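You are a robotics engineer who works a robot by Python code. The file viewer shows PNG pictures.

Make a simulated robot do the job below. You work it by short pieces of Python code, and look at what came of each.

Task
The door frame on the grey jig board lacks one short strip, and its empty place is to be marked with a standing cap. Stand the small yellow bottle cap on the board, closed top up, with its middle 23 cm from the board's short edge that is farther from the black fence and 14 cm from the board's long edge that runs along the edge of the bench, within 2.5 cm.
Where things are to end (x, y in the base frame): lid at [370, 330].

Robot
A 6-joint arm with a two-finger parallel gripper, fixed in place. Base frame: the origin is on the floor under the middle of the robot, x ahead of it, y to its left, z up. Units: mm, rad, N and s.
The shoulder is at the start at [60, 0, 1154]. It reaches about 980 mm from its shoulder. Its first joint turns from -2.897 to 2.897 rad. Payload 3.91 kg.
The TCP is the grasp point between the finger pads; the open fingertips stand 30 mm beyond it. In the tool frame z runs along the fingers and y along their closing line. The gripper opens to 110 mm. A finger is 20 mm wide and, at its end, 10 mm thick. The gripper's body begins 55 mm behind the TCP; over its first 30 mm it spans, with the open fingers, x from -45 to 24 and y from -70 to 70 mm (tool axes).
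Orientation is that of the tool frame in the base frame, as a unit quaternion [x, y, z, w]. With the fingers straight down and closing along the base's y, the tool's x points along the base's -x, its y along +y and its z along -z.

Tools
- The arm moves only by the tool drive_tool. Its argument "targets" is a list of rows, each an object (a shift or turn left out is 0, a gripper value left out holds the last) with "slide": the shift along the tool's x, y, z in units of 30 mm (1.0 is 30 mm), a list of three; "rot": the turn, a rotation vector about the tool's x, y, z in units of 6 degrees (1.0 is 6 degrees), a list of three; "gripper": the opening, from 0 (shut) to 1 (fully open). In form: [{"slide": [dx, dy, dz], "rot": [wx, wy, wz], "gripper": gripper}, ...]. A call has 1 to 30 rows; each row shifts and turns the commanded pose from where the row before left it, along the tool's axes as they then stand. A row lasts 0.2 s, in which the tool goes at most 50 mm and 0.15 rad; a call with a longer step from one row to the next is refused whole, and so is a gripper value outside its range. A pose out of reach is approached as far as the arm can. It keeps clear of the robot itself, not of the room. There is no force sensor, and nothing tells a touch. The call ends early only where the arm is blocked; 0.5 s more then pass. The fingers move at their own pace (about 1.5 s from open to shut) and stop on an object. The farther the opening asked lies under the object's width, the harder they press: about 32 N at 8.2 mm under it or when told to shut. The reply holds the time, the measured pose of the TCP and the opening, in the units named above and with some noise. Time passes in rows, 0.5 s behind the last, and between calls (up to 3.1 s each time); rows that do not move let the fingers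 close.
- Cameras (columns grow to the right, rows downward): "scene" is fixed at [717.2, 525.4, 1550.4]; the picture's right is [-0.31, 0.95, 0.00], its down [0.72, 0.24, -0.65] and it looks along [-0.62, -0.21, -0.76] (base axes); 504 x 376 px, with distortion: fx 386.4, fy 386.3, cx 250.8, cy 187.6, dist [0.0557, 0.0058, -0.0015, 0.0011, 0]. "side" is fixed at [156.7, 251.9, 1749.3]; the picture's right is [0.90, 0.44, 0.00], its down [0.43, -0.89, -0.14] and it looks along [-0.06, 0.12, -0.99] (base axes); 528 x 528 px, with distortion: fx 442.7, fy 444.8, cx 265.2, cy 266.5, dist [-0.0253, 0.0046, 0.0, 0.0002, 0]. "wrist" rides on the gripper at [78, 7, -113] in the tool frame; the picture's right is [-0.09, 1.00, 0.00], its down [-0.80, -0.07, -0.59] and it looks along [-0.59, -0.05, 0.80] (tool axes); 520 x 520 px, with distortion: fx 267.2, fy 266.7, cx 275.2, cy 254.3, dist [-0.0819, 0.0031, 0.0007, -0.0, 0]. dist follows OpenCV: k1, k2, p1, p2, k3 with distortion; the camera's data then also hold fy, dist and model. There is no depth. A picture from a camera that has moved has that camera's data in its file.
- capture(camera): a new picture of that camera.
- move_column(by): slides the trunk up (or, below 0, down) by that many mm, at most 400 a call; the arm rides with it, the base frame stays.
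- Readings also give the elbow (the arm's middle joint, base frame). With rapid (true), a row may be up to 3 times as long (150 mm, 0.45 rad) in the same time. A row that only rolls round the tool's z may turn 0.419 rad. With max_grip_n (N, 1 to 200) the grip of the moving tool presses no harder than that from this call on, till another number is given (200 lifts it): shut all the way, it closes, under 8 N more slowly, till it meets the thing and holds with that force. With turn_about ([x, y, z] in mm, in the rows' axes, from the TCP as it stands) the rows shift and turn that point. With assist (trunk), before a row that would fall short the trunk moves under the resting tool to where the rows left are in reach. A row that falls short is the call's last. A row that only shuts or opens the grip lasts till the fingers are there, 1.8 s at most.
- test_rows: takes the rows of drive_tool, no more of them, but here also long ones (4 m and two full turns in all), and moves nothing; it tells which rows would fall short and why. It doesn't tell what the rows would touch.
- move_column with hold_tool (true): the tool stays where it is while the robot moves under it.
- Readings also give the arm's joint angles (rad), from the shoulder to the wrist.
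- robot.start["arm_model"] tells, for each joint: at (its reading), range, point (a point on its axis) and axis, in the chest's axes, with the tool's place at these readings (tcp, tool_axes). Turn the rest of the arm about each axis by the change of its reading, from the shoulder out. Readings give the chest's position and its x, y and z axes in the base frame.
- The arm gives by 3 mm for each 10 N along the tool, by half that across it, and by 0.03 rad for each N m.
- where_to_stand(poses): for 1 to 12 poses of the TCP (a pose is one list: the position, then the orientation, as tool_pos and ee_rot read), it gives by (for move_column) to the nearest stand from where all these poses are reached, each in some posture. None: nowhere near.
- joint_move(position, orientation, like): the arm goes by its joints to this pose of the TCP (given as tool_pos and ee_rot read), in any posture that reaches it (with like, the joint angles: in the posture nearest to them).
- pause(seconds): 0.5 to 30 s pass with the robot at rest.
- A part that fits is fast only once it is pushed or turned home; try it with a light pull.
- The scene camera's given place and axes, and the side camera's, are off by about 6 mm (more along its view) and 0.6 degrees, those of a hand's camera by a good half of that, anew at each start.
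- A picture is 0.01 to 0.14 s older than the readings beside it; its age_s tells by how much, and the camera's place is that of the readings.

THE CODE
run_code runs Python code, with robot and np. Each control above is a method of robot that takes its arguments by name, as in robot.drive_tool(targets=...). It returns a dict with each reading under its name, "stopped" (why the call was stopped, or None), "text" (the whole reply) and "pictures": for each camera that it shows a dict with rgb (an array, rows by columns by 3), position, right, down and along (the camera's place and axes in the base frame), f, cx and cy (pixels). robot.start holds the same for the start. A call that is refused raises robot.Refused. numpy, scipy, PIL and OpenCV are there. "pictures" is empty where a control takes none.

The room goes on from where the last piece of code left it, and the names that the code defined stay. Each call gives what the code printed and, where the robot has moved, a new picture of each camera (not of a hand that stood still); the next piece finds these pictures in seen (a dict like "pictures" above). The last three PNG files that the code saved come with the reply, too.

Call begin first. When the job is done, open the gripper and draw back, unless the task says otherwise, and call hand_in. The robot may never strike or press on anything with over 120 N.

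Request:
begin()

```text
The code runs in /workdir/runs/start0.
time: 0.0
tool_pos: [-167.9, 558.8, 1092.5]
ee_rot: [0.0, 1.0, 0.001, 0.0]
gripper_width: 109.9
joint angles: [-1.96, 0.628, 0.0, 1.484, 0.0, 1.03, 1.958]
elbow: [-39.9, 245.9, 1456.9]
trunk travel left (down, up): [-579.0, 31.0]
chest position: [-1.7, -0.1, 1153.4]
chest axes: [[1.0, 0.0003, 0.0001], [-0.0003, 1.0, -0.0001], [-0.0001, 0.0001, 1.0]]
at 0 s; pictures: scene, wrist, side
```

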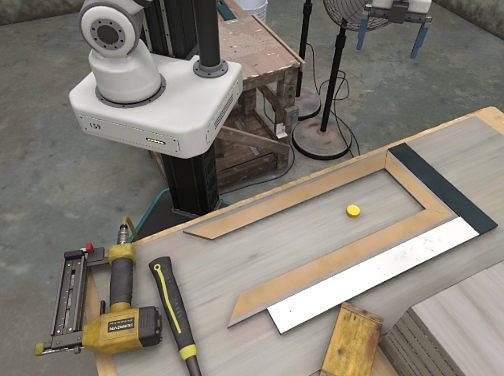

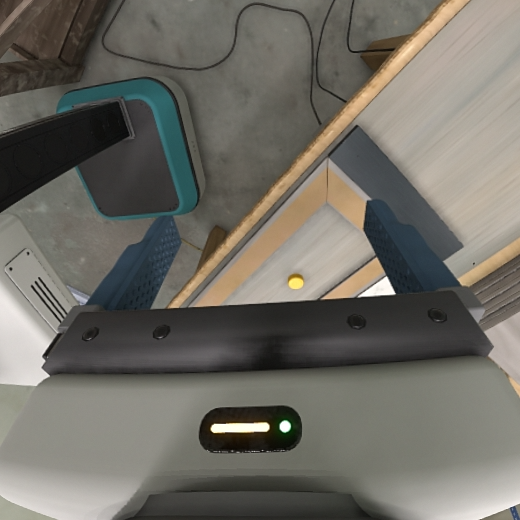

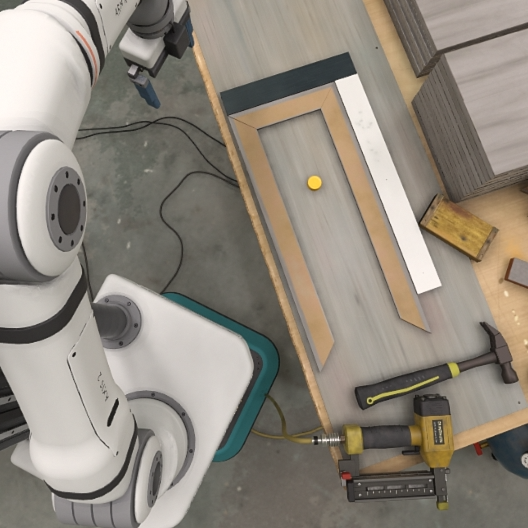

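```python
import cv2, json
from PIL import Image
S=robot.start
for k,v in S.items():
    if k!='pictures': print(k, v)
for n,p in S['pictures'].items():
    print(n,{k:(v if k!='rgb' else v.shape) for k,v in p.items()})
def save(img,name,scale=2,box=None):
    if box: img=img[box[1]:box[3],box[0]:box[2]]
    Image.fromarray(cv2.resize(np.ascontiguousarray(img),None,fx=scale,fy=scale,interpolation=cv2.INTER_CUBIC)).save(name)
save(S['pictures']['scene']['rgb'],'scene.png',3)
save(S['pictures']['side']['rgb'],'side.png',2.5)
save(S['pictures']['wrist']['rgb'],'wrist.png',2.5)
```

```text
stopped None
text time: 0.0
tool_pos: [-167.9, 558.8, 1092.5]
ee_rot: [0.0, 1.0, 0.001, 0.0]
gripper_width: 109.9
joint angles: [-1.96, 0.628, 0.0, 1.484, 0.0, 1.03, 1.958]
elbow: [-39.9, 245.9, 1456.9]
trunk travel left (down, up): [-579.0, 31.0]
chest position: [-1.7, -0.1, 1153.4]
chest axes: [[1.0, 0.0003, 0.0001], [-0.0003, 1.0, -0.0001], [-0.0001, 0.0001, 1.0]]
time 0.0
tool_pos [-167.9, 558.8, 1092.5]
ee_rot [0.0, 1.0, 0.001, 0.0]
gripper_width 109.9
joint angles [-1.96, 0.628, 0.0, 1.484, 0.0, 1.03, 1.958]
elbow [-39.9, 245.9, 1456.9]
trunk travel left (down, up) [-579.0, 31.0]
chest position [-1.7, -0.1, 1153.4]
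chest axes [[1.0, 0.0003, 0.0001], [-0.0003, 1.0, -0.0001], [-0.0001, 0.0001, 1.0]]
arm_model {'at': [-1.95948, 0.62797, 0.0, 1.4844, 0.0, 1.02922, 1.95896], 'range': [[-2.86234, 2.86234], [-1.46608, 2.05949], [0.0, 0.0], [0.03491, 2.56563], [-2.86234, 2.86234], [-2.00713, 2.00713], [-3.00197, 3.00197]], 'point': [[60.1, -0.1, -159.9], [60.2, -0.1, 0.1], [33.5, 65.1, 97.3], [-40.4, 245.7, 301.7], [-86.3, 357.6, 273.0], [-168.0, 557.1, 143.4], [-168.0, 557.1, 73.4]], 'axis': [[-0.0001, 0.0001, -1.0], [-0.9254, -0.3789, 0.0001], [0.0, 0.0, 0.0], [-0.9254, -0.3789, 0.0001], [-0.3248, 0.793, -0.5154], [-0.9254, -0.379, 0.0001], [-0.0001, 0.0002, -1.0]], 'slides': [False, False, False, False, False, False, False], 'tcp': [-168.0, 557.1, -61.6], 'tool_axes': [[-1.0, -0.0004, 0.0001], [-0.0004, 1.0, 0.0002], [-0.0001, 0.0002, -1.0]]}
scene {'position': array([ 717.2,  525.4, 1550.4]), 'right': array([-0.3149,  0.9491,  0.    ]), 'down': array([ 0.7199,  0.2388, -0.6517]), 'along': array([-0.6185, -0.2052, -0.7585]), 'f': 386.4, 'cx': 250.8, 'cy': 187.6, 'fy': 386.3, 'dist': array([ 0.0557,  0.0058, -0.0015,  0.0011,  0.    ]), 'model': 'radial', 'age_s': 0.065, 'rgb': (376, 504, 3)}
wrist {'position': array([-248.3,  563. , 1206.3]), 'right': array([0.0886, 0.9961, 0.    ]), 'down': array([ 0.8006, -0.0713,  0.5948]), 'along': array([ 0.5926, -0.0527, -0.8038]), 'f': 267.2, 'cx': 275.2, 'cy': 254.3, 'fy': 266.7, 'dist': array([-0.0819,  0.0031,  0.0007, -0.    ,  0.    ]), 'model': 'radial', 'age_s': 0.054, 'rgb': (520, 520, 3)}
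side {'position': array([ 156.7,  251.9, 1749.3]), 'right': array([0.8984, 0.4391, 0.    ]), 'down': array([ 0.4349, -0.8898, -0.1382]), 'along': array([-0.0607,  0.1241, -0.9904]), 'f': 442.7, 'cx': 265.2, 'cy': 266.5, 'fy': 444.8, 'dist': array([-0.0253,  0.0046,  0.    ,  0.0002,  0.    ]), 'model': 'radial', 'age_s': 0.1, 'rgb': (528, 528, 3)}
at 0 s; pictures: scene.png, side.png, wrist.png
```

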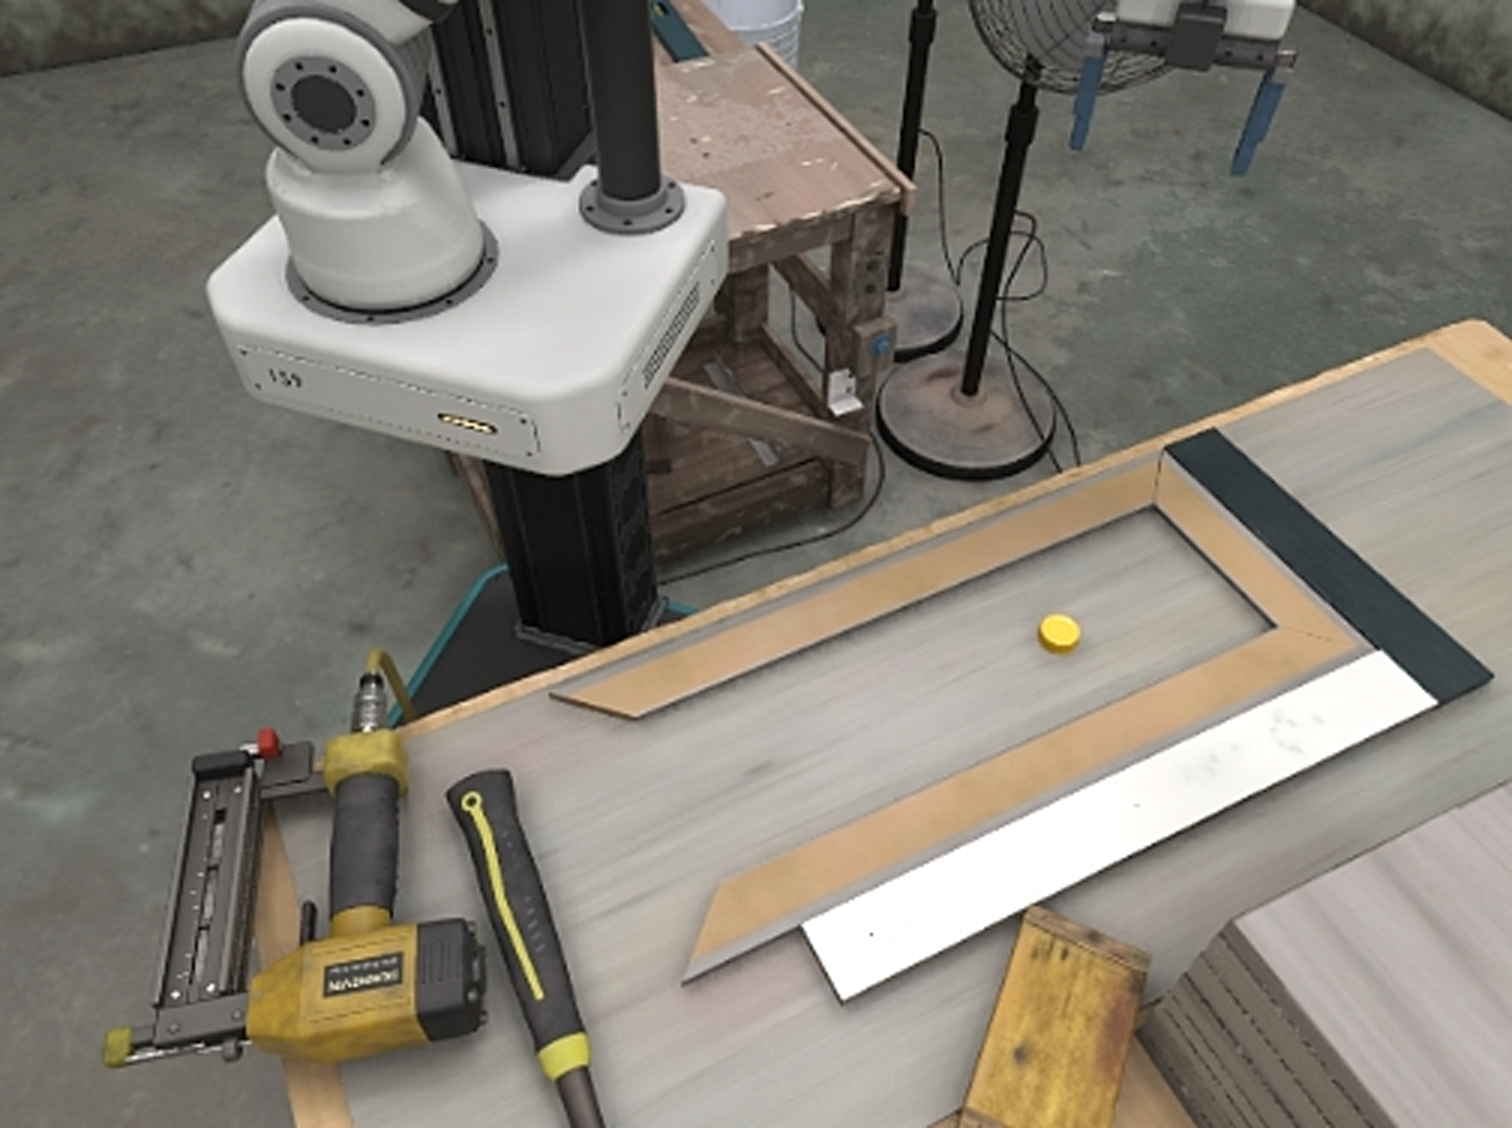

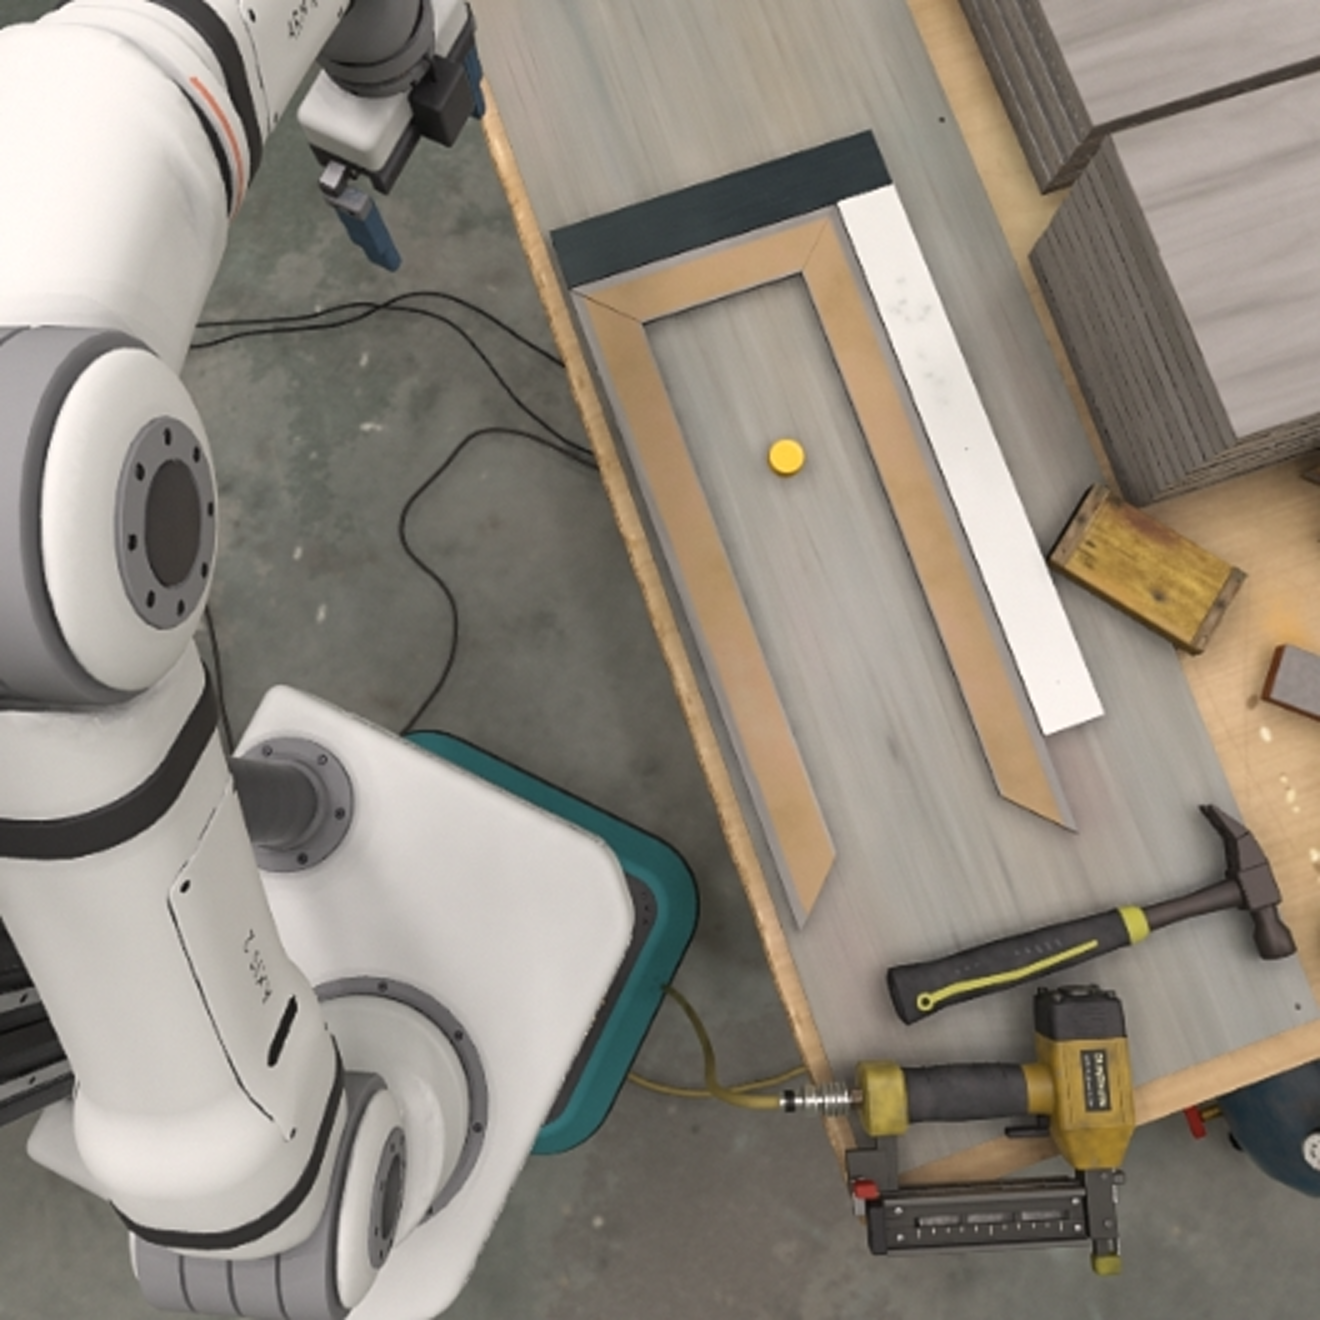

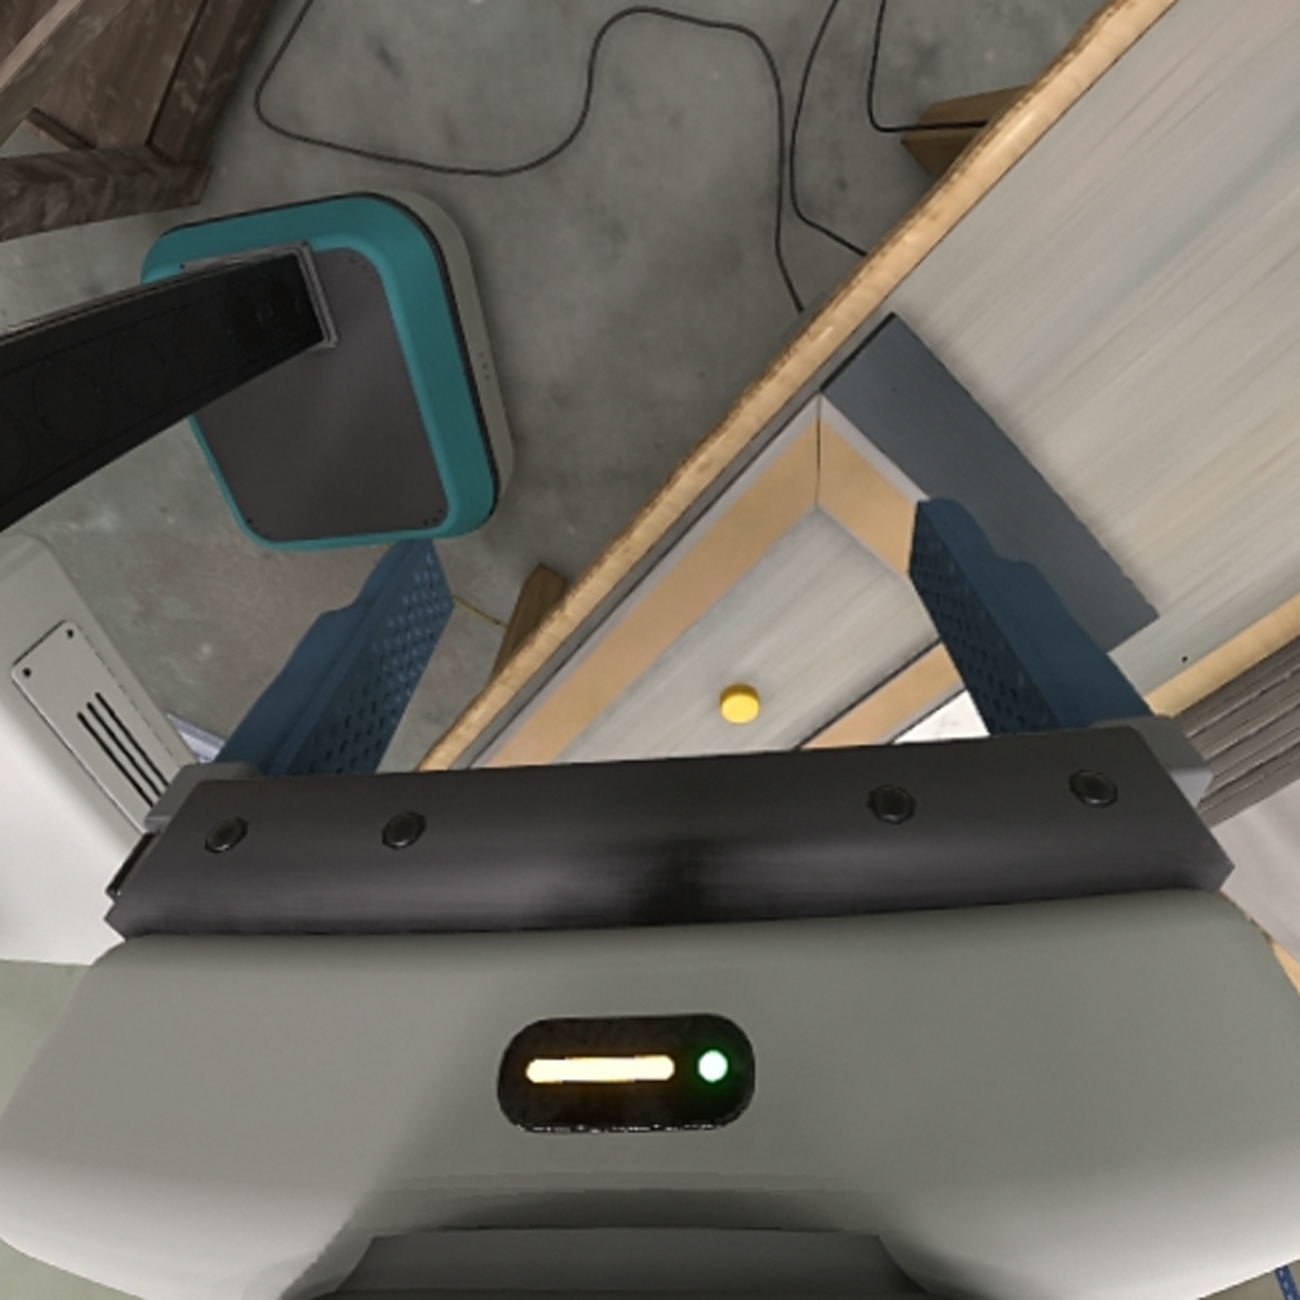

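```python
from scipy.spatial.transform import Rotation as Rot
def K(p): return np.array([[p['f'],0,p['cx']],[0,p.get('fy',p['f']),p['cy']],[0,0,1.]])
def ray(p,u,v):
    xy=cv2.undistortPointsIter(np.array([[[u,v]]],float),K(p),np.array(p['dist'],float),None,None,(3,100,1e-9))[0,0]
    d=xy[0]*np.array(p['right'])+xy[1]*np.array(p['down'])+np.array(p['along'])
    return np.array(p['position'],float),d/np.linalg.norm(d)
def onz(p,u,v,z):
    o,d=ray(p,u,v); return o+d*(z-o[2])/d[2]
def proj(p,X):
    X=np.atleast_2d(np.array(X,float)); R=np.array([p['right'],p['down'],p['along']])
    c=(X-p['position'])@R.T
    return cv2.projectPoints(c,np.zeros(3),np.zeros(3),K(p),np.array(p['dist'],float))[0][:,0]
def tri(obs):
    A=np.zeros((3,3));b=np.zeros(3);rs=[]
    for p,u,v in obs:
        o,d=ray(p,u,v);M=np.eye(3)-np.outer(d,d);A+=M;b+=M@o;rs.append((o,M))
    X=np.linalg.solve(A,b)
    return X.round(1),[round(float(np.linalg.norm(M@(X-o))),1) for o,M in rs]
P0=S['pictures']
def un(x,y,s): return ((x+.5)/s-.5,(y+.5)/s-.5)
sc=lambda x,y:(P0['scene'],*un(x,y,3))
sd=lambda x,y:(P0['side'],*un(x,y,2.5))
wr=lambda x,y:(P0['wrist'],*un(x,y,2.5))
print('cap top',tri([sc(1059,631),sd(786,456),wr(739,707)]))
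print('inner corner',tri([sc(1155,504),sd(643,323),wr(818,506)]))
print('fence c',tri([sc(1216,429),sd(552,231),wr(893,313)]))
print('fence c2',tri([sc(1493,677),sd(870,130),wr(1159,617)]))
print('tip1',tri([sc(550,695),sd(802,928)]))
print('tip1in',tri([sc(636,716),sd(836,853)]))
print('tip2',tri([sc(683,983),sd(1077,831)]))
print('tip2in',tri([sc(720,883),sd(1001,795)]))
print('white',tri([sc(843,1000),sd(1103,713)]))
```

```text
cap top (array([112.3, 576.7, 819.4]), [1.7, 5.0, 6.4])
inner corner (array([-54.4, 633.9, 816.3]), [1.7, 4.1, 5.4])
fence c (array([-167.6,  675.4,  816. ]), [2.5, 5.4, 7.4])
fence c2 (array([ 52.4, 890.6, 818.1]), [0.7, 4.7, 4.1])
tip1 (array([296.1, 224.5, 823.3]), [0.1, 0.1])
tip1in (array([294.9, 292.5, 825.3]), [1.1, 1.1])
tip2 (array([468.2, 395.8, 824. ]), [0.3, 0.3])
tip2in (array([398.8, 395.5, 824.8]), [0.8, 0.8])
white (array([448.1, 494.2, 828.3]), [0.0, 0.0])
at 0 s; pictures: none, as the robot has not moved
```

```python
def ortho(p,z,x0,x1,y0,y1,res=1.0):
    xs=np.arange(x0,x1,res);ys=np.arange(y1,y0,-res)
    X,Y=np.meshgrid(xs,ys)
    uv=proj(p,np.c_[X.ravel(),Y.ravel(),np.full(X.size,z)]).reshape(*X.shape,2).astype(np.float32)
    im=cv2.remap(p['rgb'],uv[...,0],uv[...,1],cv2.INTER_CUBIC)
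    return im
def grid(im,x0,x1,y0,y1,res,step=100,marks=()):
    im=im.copy()
    for x in range(int(np.ceil(x0/step))*step,x1,step):
        c=int((x-x0)/res);cv2.line(im,(c,0),(c,12),(255,0,0),1);cv2.putText(im,str(x),(c+2,24),0,0.45,(255,0,0),1)
    for y in range(int(np.ceil(y0/step))*step,y1,step):
        r=int((y1-y)/res);cv2.line(im,(0,r),(12,r),(255,0,0),1);cv2.putText(im,str(y),(14,r+4),0,0.45,(255,0,0),1)
    for m in marks:
        cv2.drawMarker(im,(int(round((m[0]-x0)/res)),int(round((y1-m[1])/res))),(255,0,0),cv2.MARKER_CROSS,14,1)
    return im
B=(-100,800,-50,850)
for n in('side','scene'):
    Image.fromarray(grid(ortho(P0[n],812,*B,0.75),*B,0.75,marks=[(370,330)])).save('o_'+n+'.png')
```

```text
at 0 s; pictures: o_side.png, o_scene.png
```

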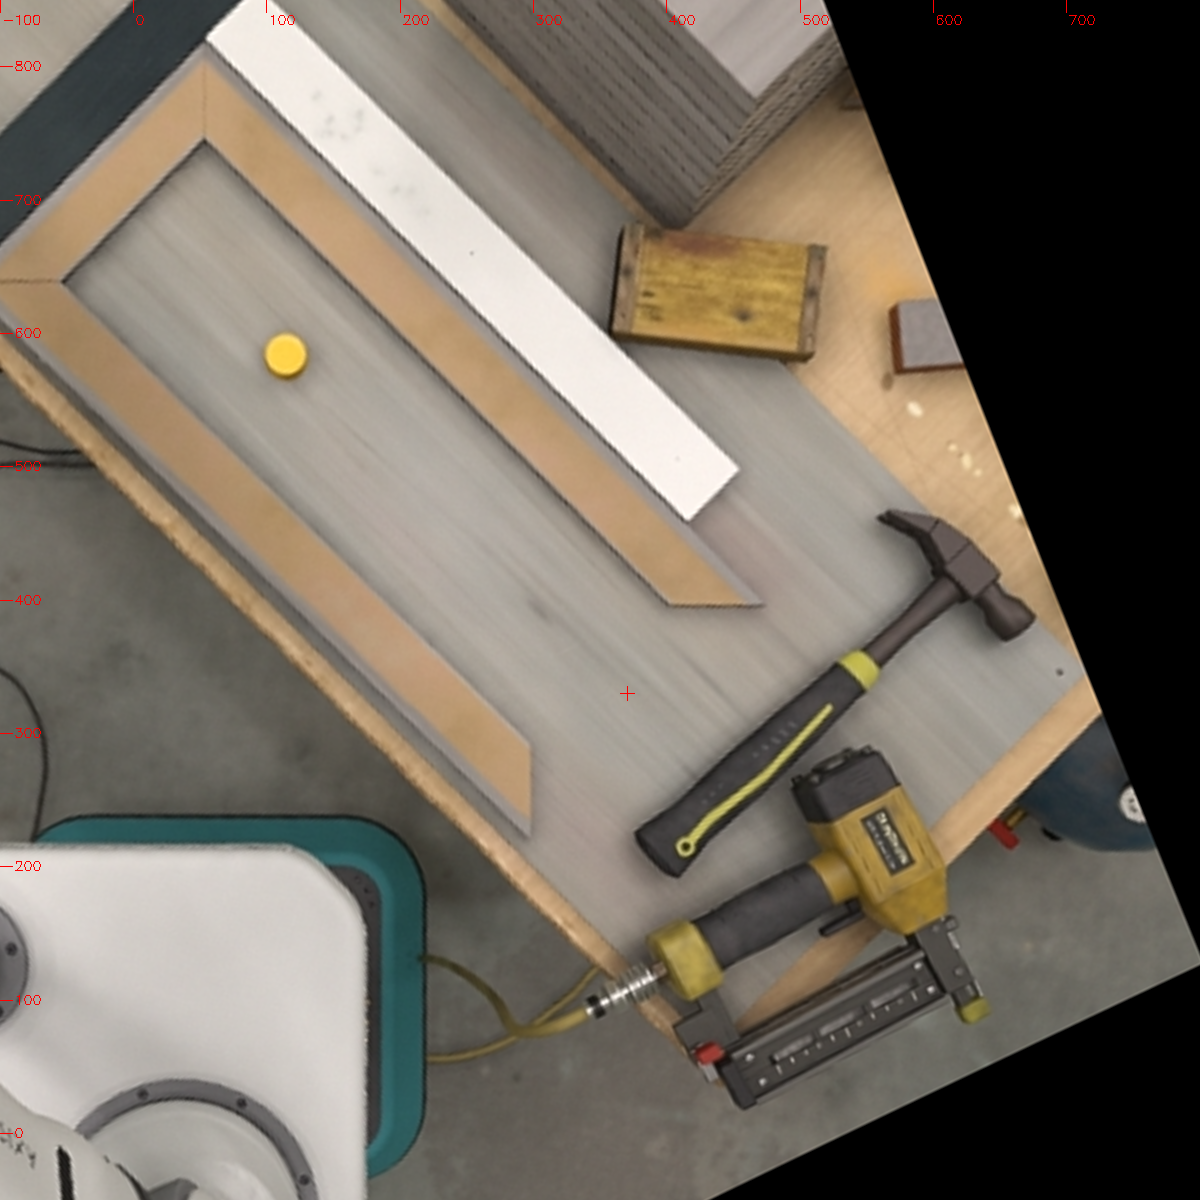

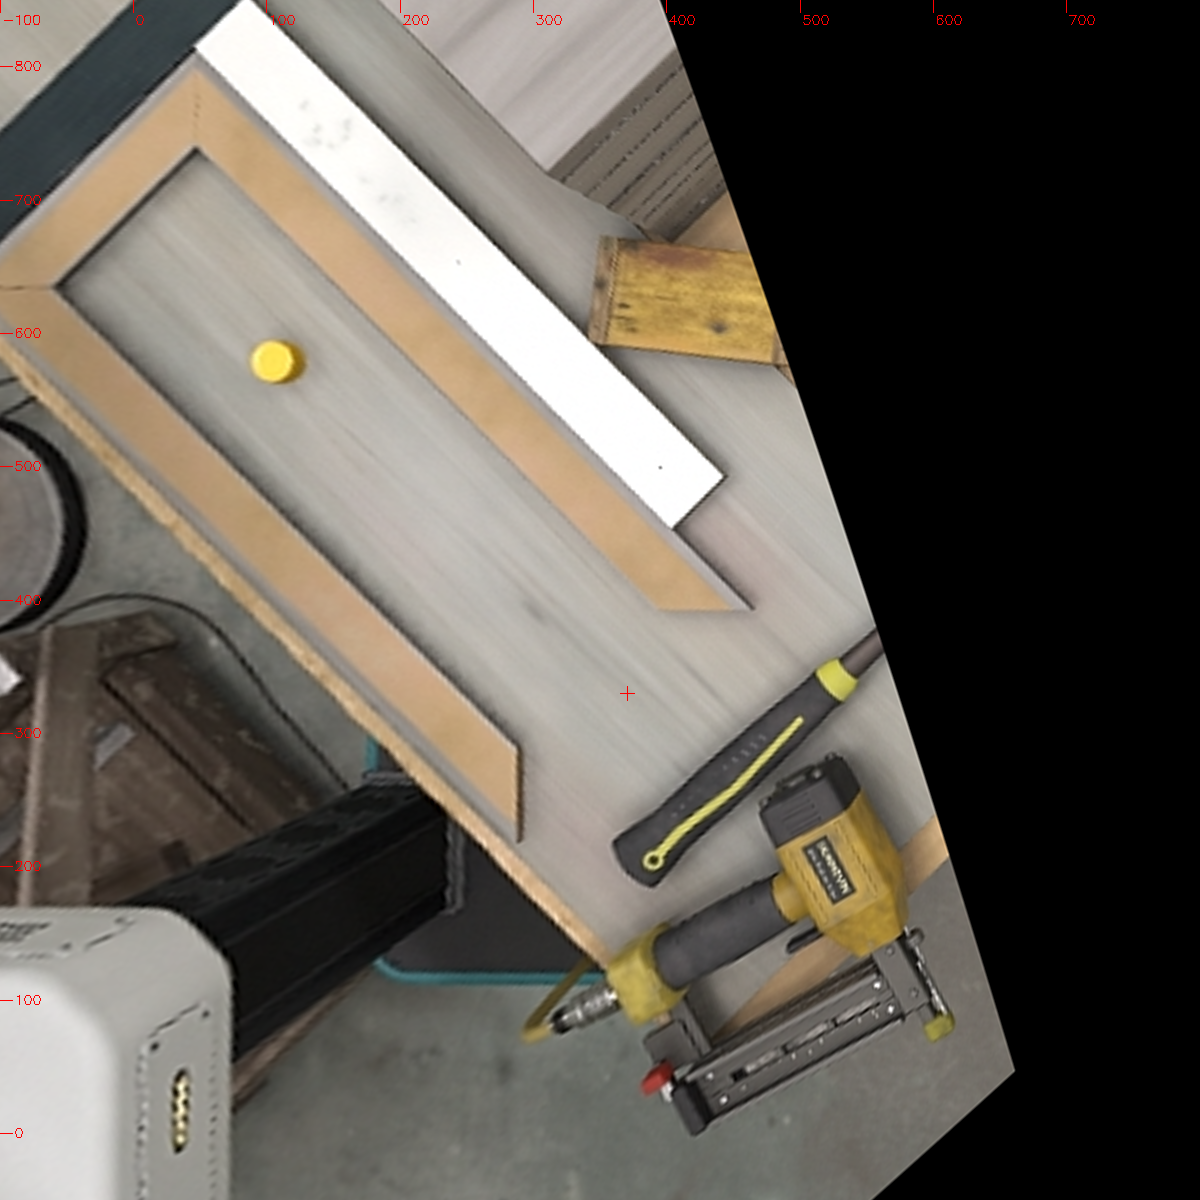

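```python
last=dict(S)
def pose(r=None):
    r=r or last
    return np.array(r['tool_pos'],float),Rot.from_quat(r['ee_rot'])
Rdown=Rot.from_quat([0,1,0,0])
def rows_to(pos,R=None,grip=None,step=30.,astep=0.1,start=None):
    p0,R0=start or pose()
    R=R0 if R is None else R
    d=np.array(pos,float)-p0; rv=(R0.inv()*R).as_rotvec()
    n=int(max(1,np.ceil(np.linalg.norm(d)/step),np.ceil(np.linalg.norm(rv)/astep)))
    rows=[];Rc=R0
    for i in range(n):
        row={'slide':(Rc.inv().apply(d/n)/30).tolist(),'rot':(rv/n/np.radians(6)).tolist()}
        if grip is not None: row['gripper']=grip
        rows.append(row);Rc=Rc*Rot.from_rotvec(rv/n)
    return rows
def drive(rows,**kw):
    global last
    r=robot.drive_tool(targets=rows,**kw);last=r
    print(r['tool_pos'],r['ee_rot'],r['gripper_width'],'stopped:',r['stopped'])
    return r
def go(pos,R=Rdown,grip=None,step=30.,**kw):
    return drive(rows_to(pos,R,grip,step)+[{}],**kw)
rows=rows_to([112,577,1000],Rdown)
print(robot.test_rows(targets=rows)['text'])
print(robot.where_to_stand(poses=[[112,577,840,0,1,0,0],[370,330,840,0,1,0,0],[370,330,1000,0,1,0,0]])['text'])
r=go([112,577,1000])
print(r['text'])
```

```text
every row is in reach
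by: 0.0
[112.2, 575.8, 999.9] [-0.001, 1.0, 0.001, 0.0] 109.9 stopped: None
time: 2.6
tool_pos: [112.2, 575.8, 999.9]
ee_rot: [-0.001, 1.0, 0.001, 0.0]
gripper_width: 109.9
joint angles: [-1.48, 0.7, 0.0, 1.642, 0.002, 0.799, 1.478]
elbow: [86.7, 286.4, 1435.3]
joints allow a turn about the tool's z of: [1.396, -4.363]
trunk travel left (down, up): [-579.0, 31.0]
chest position: [-1.8, -0.1, 1153.4]
chest axes: [[1.0, 0.0003, 0.0003], [-0.0003, 1.0, 0.0], [-0.0003, 0.0, 1.0]]
at 3 s; pictures: scene, wrist, side
```

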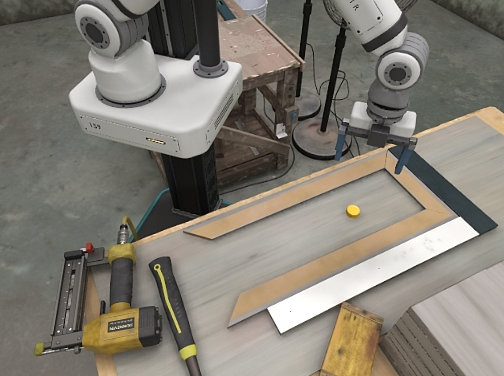

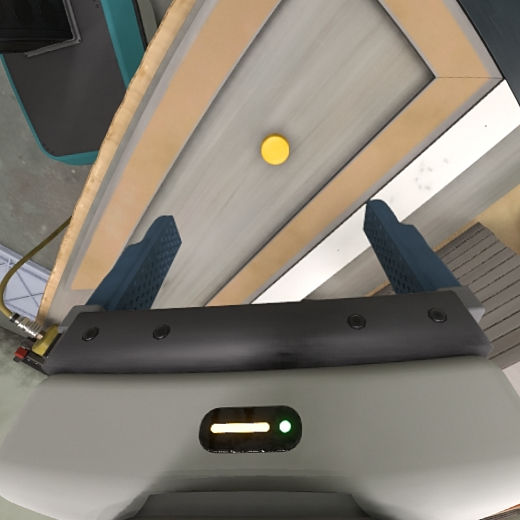

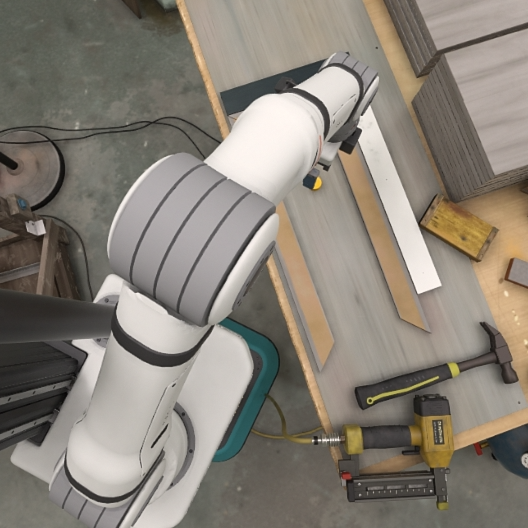

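```python
W=[seen['wrist']]
r=go([112,577,910],grip=0.6)
robot.pause(seconds=1)
W.append(robot.capture(camera='wrist')['pictures']['wrist'])
r=go([60,577,900])
W.append(robot.capture(camera='wrist')['pictures']['wrist'])
def blob(p):
    hsv=cv2.cvtColor(p['rgb'],cv2.COLOR_RGB2HSV)
    m=((hsv[...,0]>14)&(hsv[...,0]<35)&(hsv[...,1]>140)&(hsv[...,2]>110)).astype(np.uint8)
    n,l,st,c=cv2.connectedComponentsWithStats(m)
    return [(st[i].tolist(),c[i].round(1).tolist()) for i in range(1,n) if st[i,4]>80]
ims=[]
for p in W:
    print(p['position'],blob(p))
    u,v=proj(p,[112,577,819])[0];u=int(u);v=int(v)
    print(u,v)
    ims.append(cv2.resize(p['rgb'][v-50:v+50,u-50:u+50],None,fx=6,fy=6,interpolation=cv2.INTER_CUBIC))
Image.fromarray(np.hstack(ims)).save('caps.png')
```

```text
[109.3, 576.0, 909.6] [-0.001, 1.0, 0.0, 0.0] 66.4 stopped: None
[60.7, 577.1, 900.8] [0.0, 1.0, 0.0, 0.0] 66.4 stopped: None
[  33.1  583.1 1113.8] [([261, 134, 29, 30, 675], [274.6, 148.3])]
276 150
[  32.5  582.3 1022.5] [([257, 161, 38, 40, 1233], [275.6, 180.6]), ([11, 383, 19, 13, 81], [19.7, 389.6])]
277 182
[ -18.9  584.4 1014.1] [([261, 224, 35, 32, 793], [278.0, 240.0])]
279 242
at 6 s; pictures: scene, wrist, side, caps.png
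```

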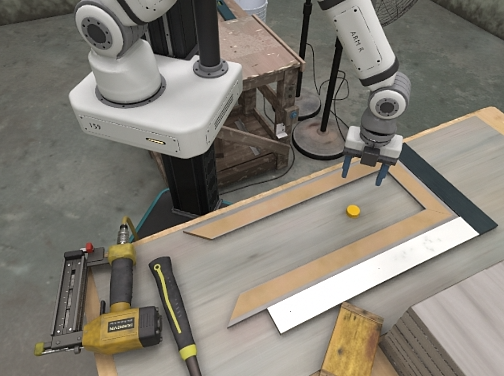

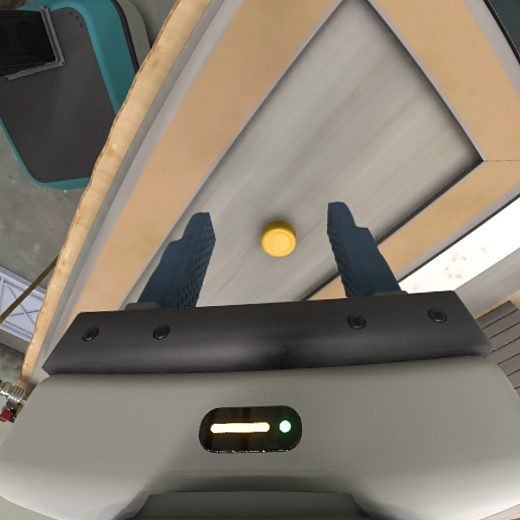

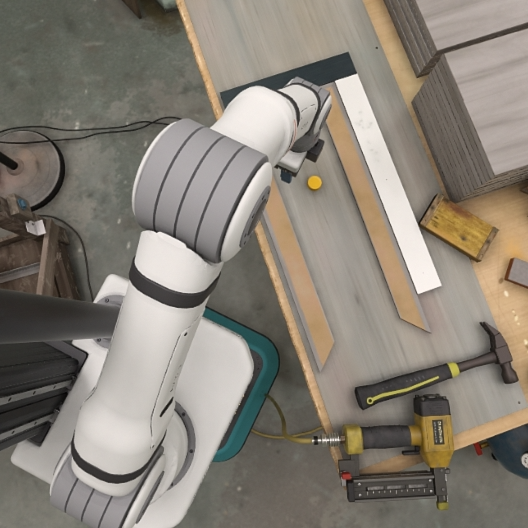

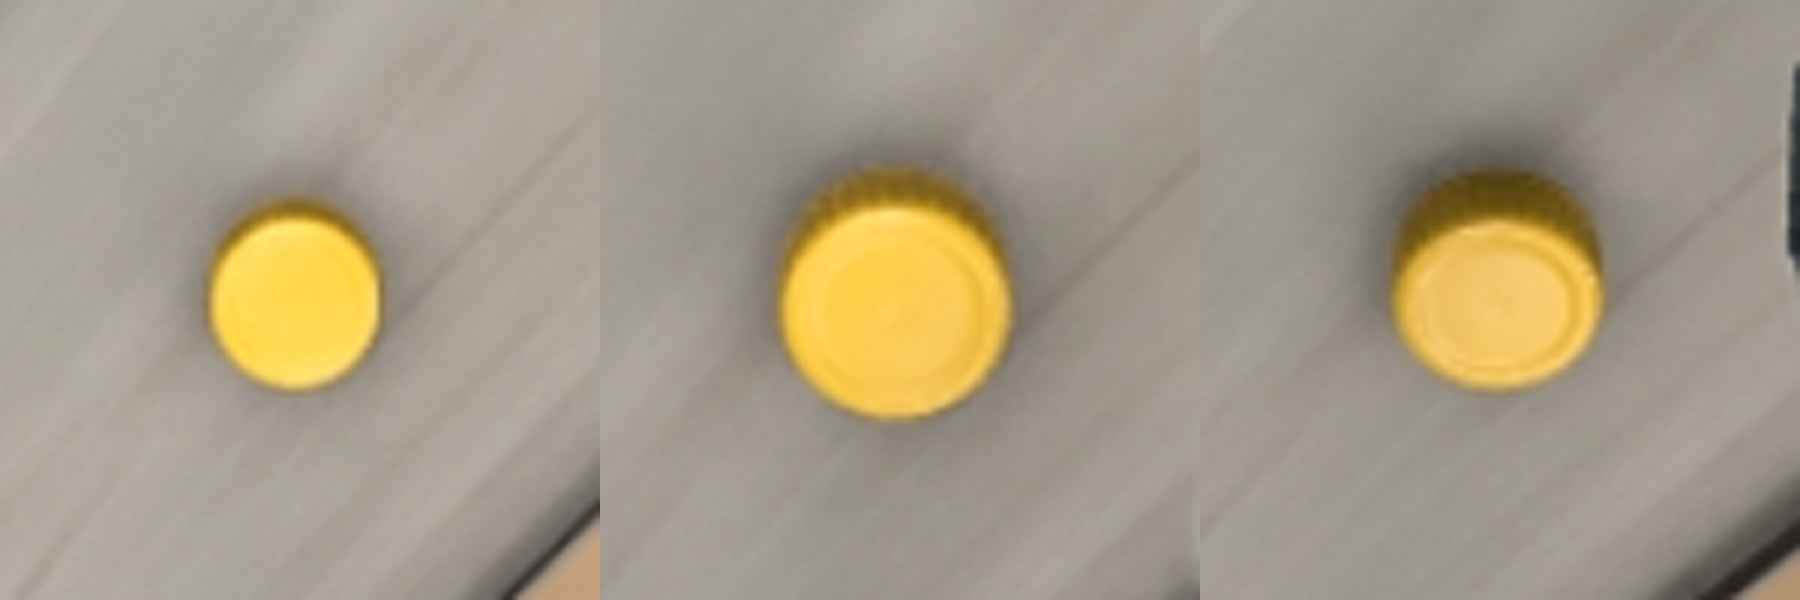

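```python
r=go([170,577,900])
W.append(robot.capture(camera='wrist')['pictures']['wrist'])
r=go([20,577,890])
W.append(robot.capture(camera='wrist')['pictures']['wrist'])
from scipy.optimize import least_squares
def outline(p,guess,h=45):
    u,v=proj(p,guess)[0].astype(int)
    u0,v0=max(u-h,0),max(v-h,0)
    c=p['rgb'][v0:v+h,u0:u+h].astype(np.float32)
    s=6;c=cv2.resize(c,None,fx=s,fy=s,interpolation=cv2.INTER_CUBIC)
    sat=(c[...,0]-c[...,2])/(c[...,0]+1)
    m=(sat>0.40).astype(np.uint8)
    n,l=cv2.connectedComponents(m)
    m=(l==l[(v-v0)*s,(u-u0)*s]).astype(np.uint8)
    cs,_=cv2.findContours(m,cv2.RETR_EXTERNAL,cv2.CHAIN_APPROX_NONE)
    q=max(cs,key=len)[:,0].astype(float)
    return (q+.5)/s-.5+[u0,v0]
ang=np.linspace(0,2*np.pi,24,endpoint=False);D=np.c_[np.cos(ang),np.sin(ang)]
th=np.linspace(0,2*np.pi,120)
def cyl(x):
    c=np.c_[x[0]+x[4]*np.cos(th),x[1]+x[4]*np.sin(th)]
    return np.r_[np.c_[c,np.full(len(th),x[2])],np.c_[c,np.full(len(th),x[3])]]
def fit(Ws,g):
    O=[(outline(p,g)@D.T).max(0) for p in Ws]
    f=lambda x:np.concatenate([(proj(p,cyl(x))@D.T).max(0)-o for p,o in zip(Ws,O)])
    s=least_squares(f,[g[0],g[1],g[2]-7,g[2]+7,15]);return s.x.round(1),np.abs(s.fun).mean().round(2)
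print(fit(W,[112,577,815]))
print(fit(W[1:],[112,577,815]))
print(fit(W+[P0['wrist']],[112,577,815]))
print(fit([P0['scene'],P0['side']],[112,580,818]))
```

```text
[172.1, 578.0, 897.6] [-0.001, 1.0, 0.0, -0.001] 66.4 stopped: None
[19.7, 577.6, 892.0] [0.003, 1.0, -0.002, 0.0] 66.4 stopped: None
(array([111.6, 575.9, 808.5, 819.5,  15.8]), np.float64(0.47))
(array([111.7, 575.9, 808.4, 819.4,  15.8]), np.float64(0.45))
(array([111.7, 575.7, 808.1, 818.8,  15.9]), np.float64(0.67))
(array([114.9, 579.1, 815.9, 823.7,  16.2]), np.float64(0.28))
at 9 s; pictures: scene, wrist, side
```

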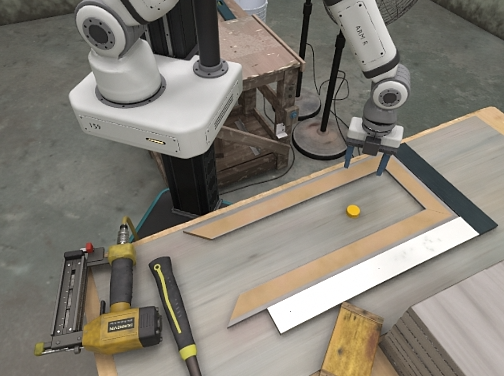

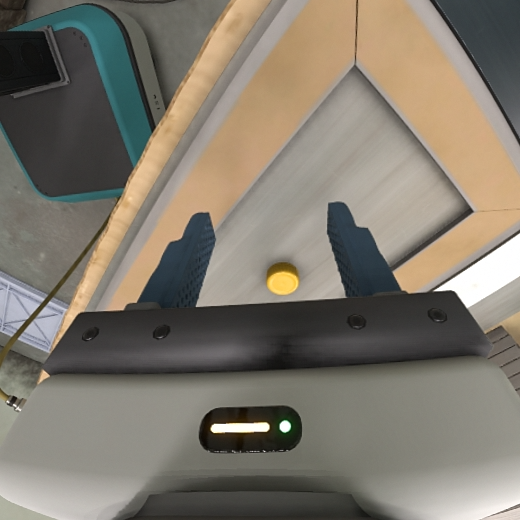

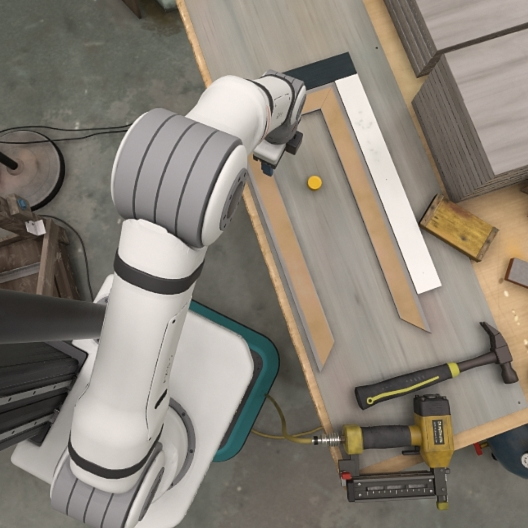

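```python
r=go([112,576,890],step=25)
r=go([112,576,870],grip=0.5,step=10)
r=robot.pause(seconds=1);last=r
p=robot.capture(camera='wrist')['pictures']['wrist'];W.append(p)
print(last['tool_pos'],last['ee_rot'],last['gripper_width'])
print(fit(W,[112,577,815]))
def overlay(p,r,name,box=(170,150,380,330),s=6,extra=None):
    t,R=pose(r);w=r['gripper_width']/2
    im=cv2.resize(p['rgb'][box[1]:box[3],box[0]:box[2]],None,fx=s,fy=s,interpolation=cv2.INTER_CUBIC)
    f=lambda X:((proj(p,X)-box[:2]+.5)*s-.5).round().astype(np.int32)
    for sg in(-1,1):
        q=f(t+R.apply([[10,sg*w,30],[-10,sg*w,30],[-10,sg*(w+10),30],[10,sg*(w+10),30]]))
        cv2.polylines(im,[q],True,(255,0,0),1)
        q=f(t+R.apply([[10,sg*w,30],[10,sg*w,0],[-10,sg*w,0],[-10,sg*w,30]]))
        cv2.polylines(im,[q],True,(0,255,0),1)
    if extra is not None:
        for q in f(extra): cv2.circle(im,tuple(int(a) for a in q),1,(255,0,255),-1)
    Image.fromarray(im).save(name)
overlay(p,last,'ov.png',extra=cyl([111.7,575.9,808.4,819.4,15.8]))
```

```text
[112.6, 576.2, 888.1] [-0.001, 1.0, -0.002, -0.001] 66.4 stopped: None
[112.3, 575.3, 870.5] [-0.001, 1.0, 0.003, 0.003] 55.6 stopped: None
[112.3, 575.2, 870.7] [-0.001, 1.0, 0.003, 0.003] 55.6
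(array([111.7, 575.7, 808.8, 820.1,  15.8]), np.float64(0.56))
at 12 s; pictures: scene, wrist, side, ov.png
```

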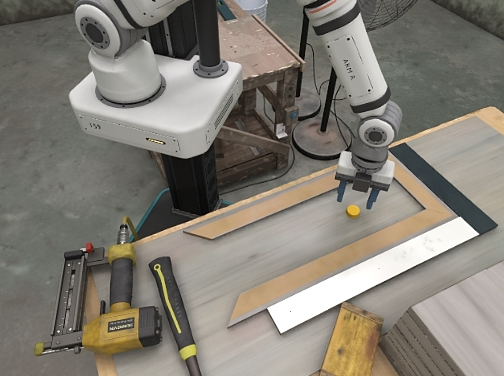

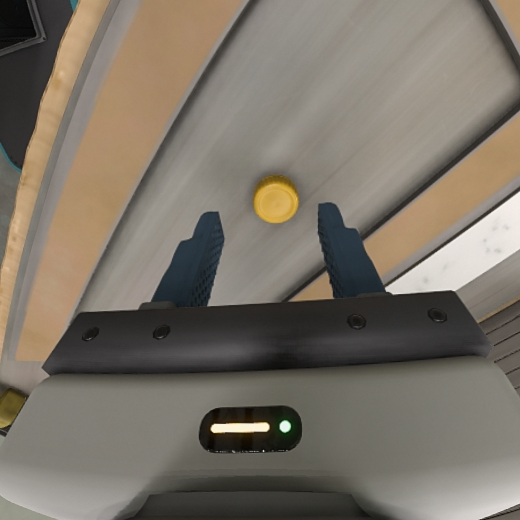

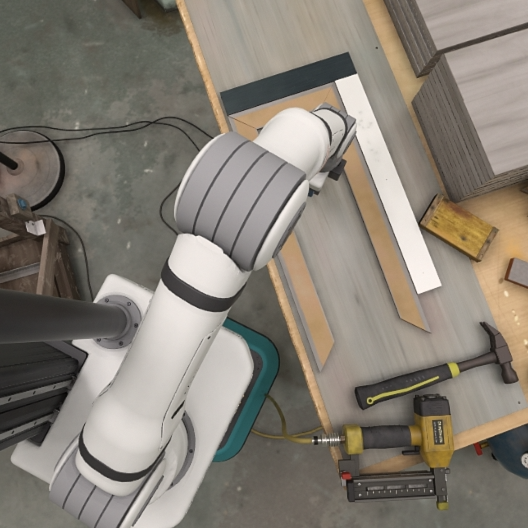

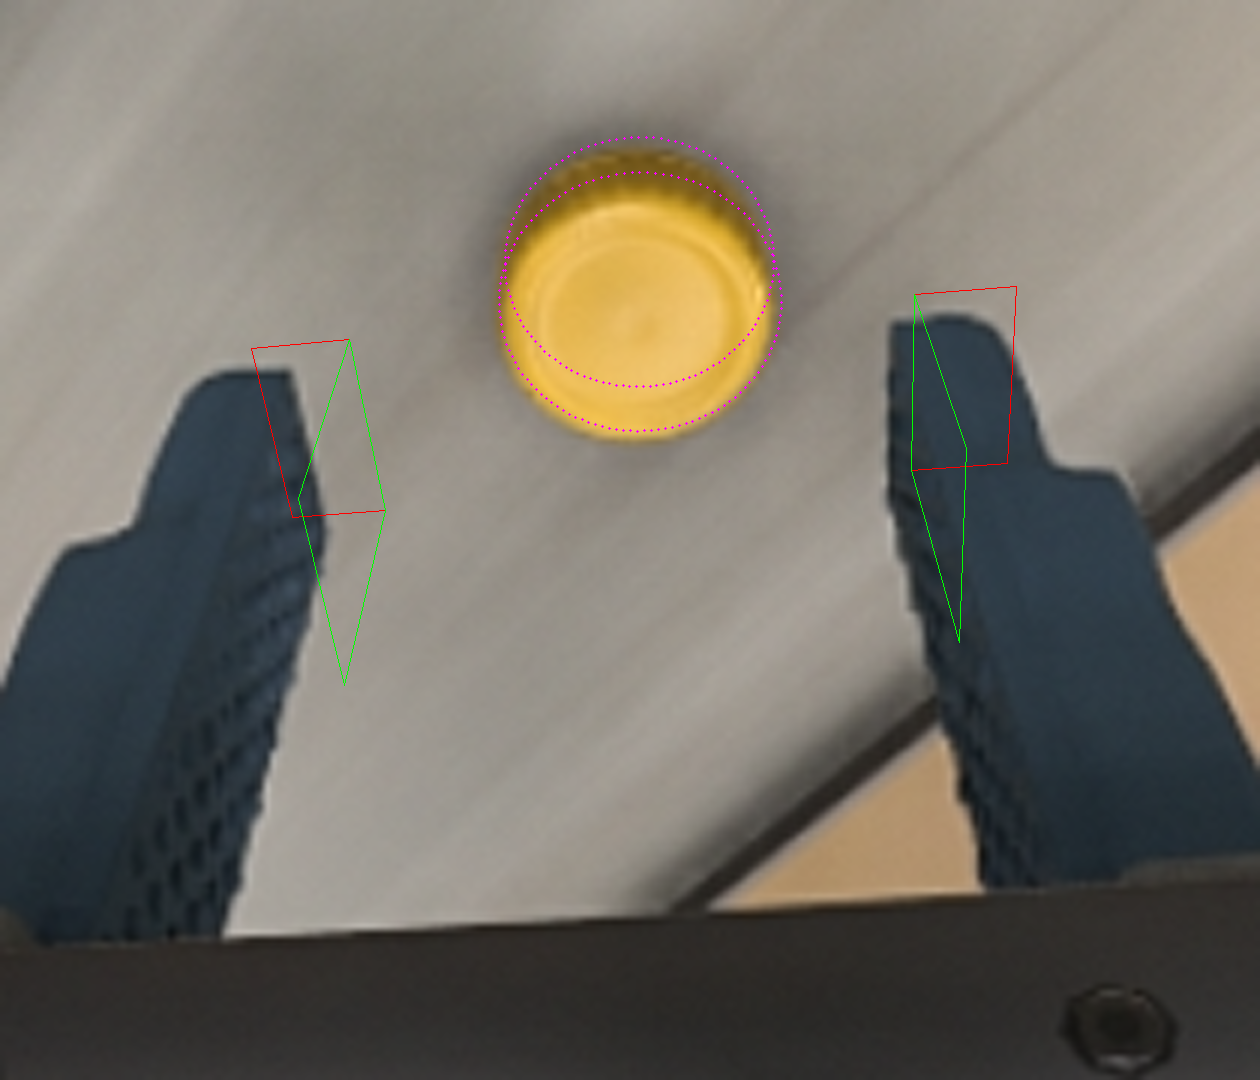

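```python
def crop(p,u,v,h=20,s=10):
    im=cv2.resize(p['rgb'][v-h:v+h,u-h:u+h],None,fx=s,fy=s,interpolation=cv2.INTER_CUBIC)
    return (255*(im/255.)**0.7).astype(np.uint8)
cs=[[(W[0],175,228),(W[2],210,226),(W[-1],218,225)],[(W[0],366,215),(W[2],330,216),(W[-1],320,217)]]
Image.fromarray(np.vstack([np.hstack([crop(*c,h=25,s=10) for c in row]) for row in cs])).save('tips.png')
t,R=pose();p=W[-1]
print(R.inv().apply(p['position']-t),[R.inv().apply(p[k]).round(4) for k in('right','down','along')])
```

```text
[  77.70486021    6.23960505 -114.13339577] [array([-8.690e-02,  9.963e-01, -9.000e-04]), array([-0.8024, -0.0705, -0.5925]), array([-0.5904, -0.0506,  0.8055])]
at 12 s; pictures: tips.png
```

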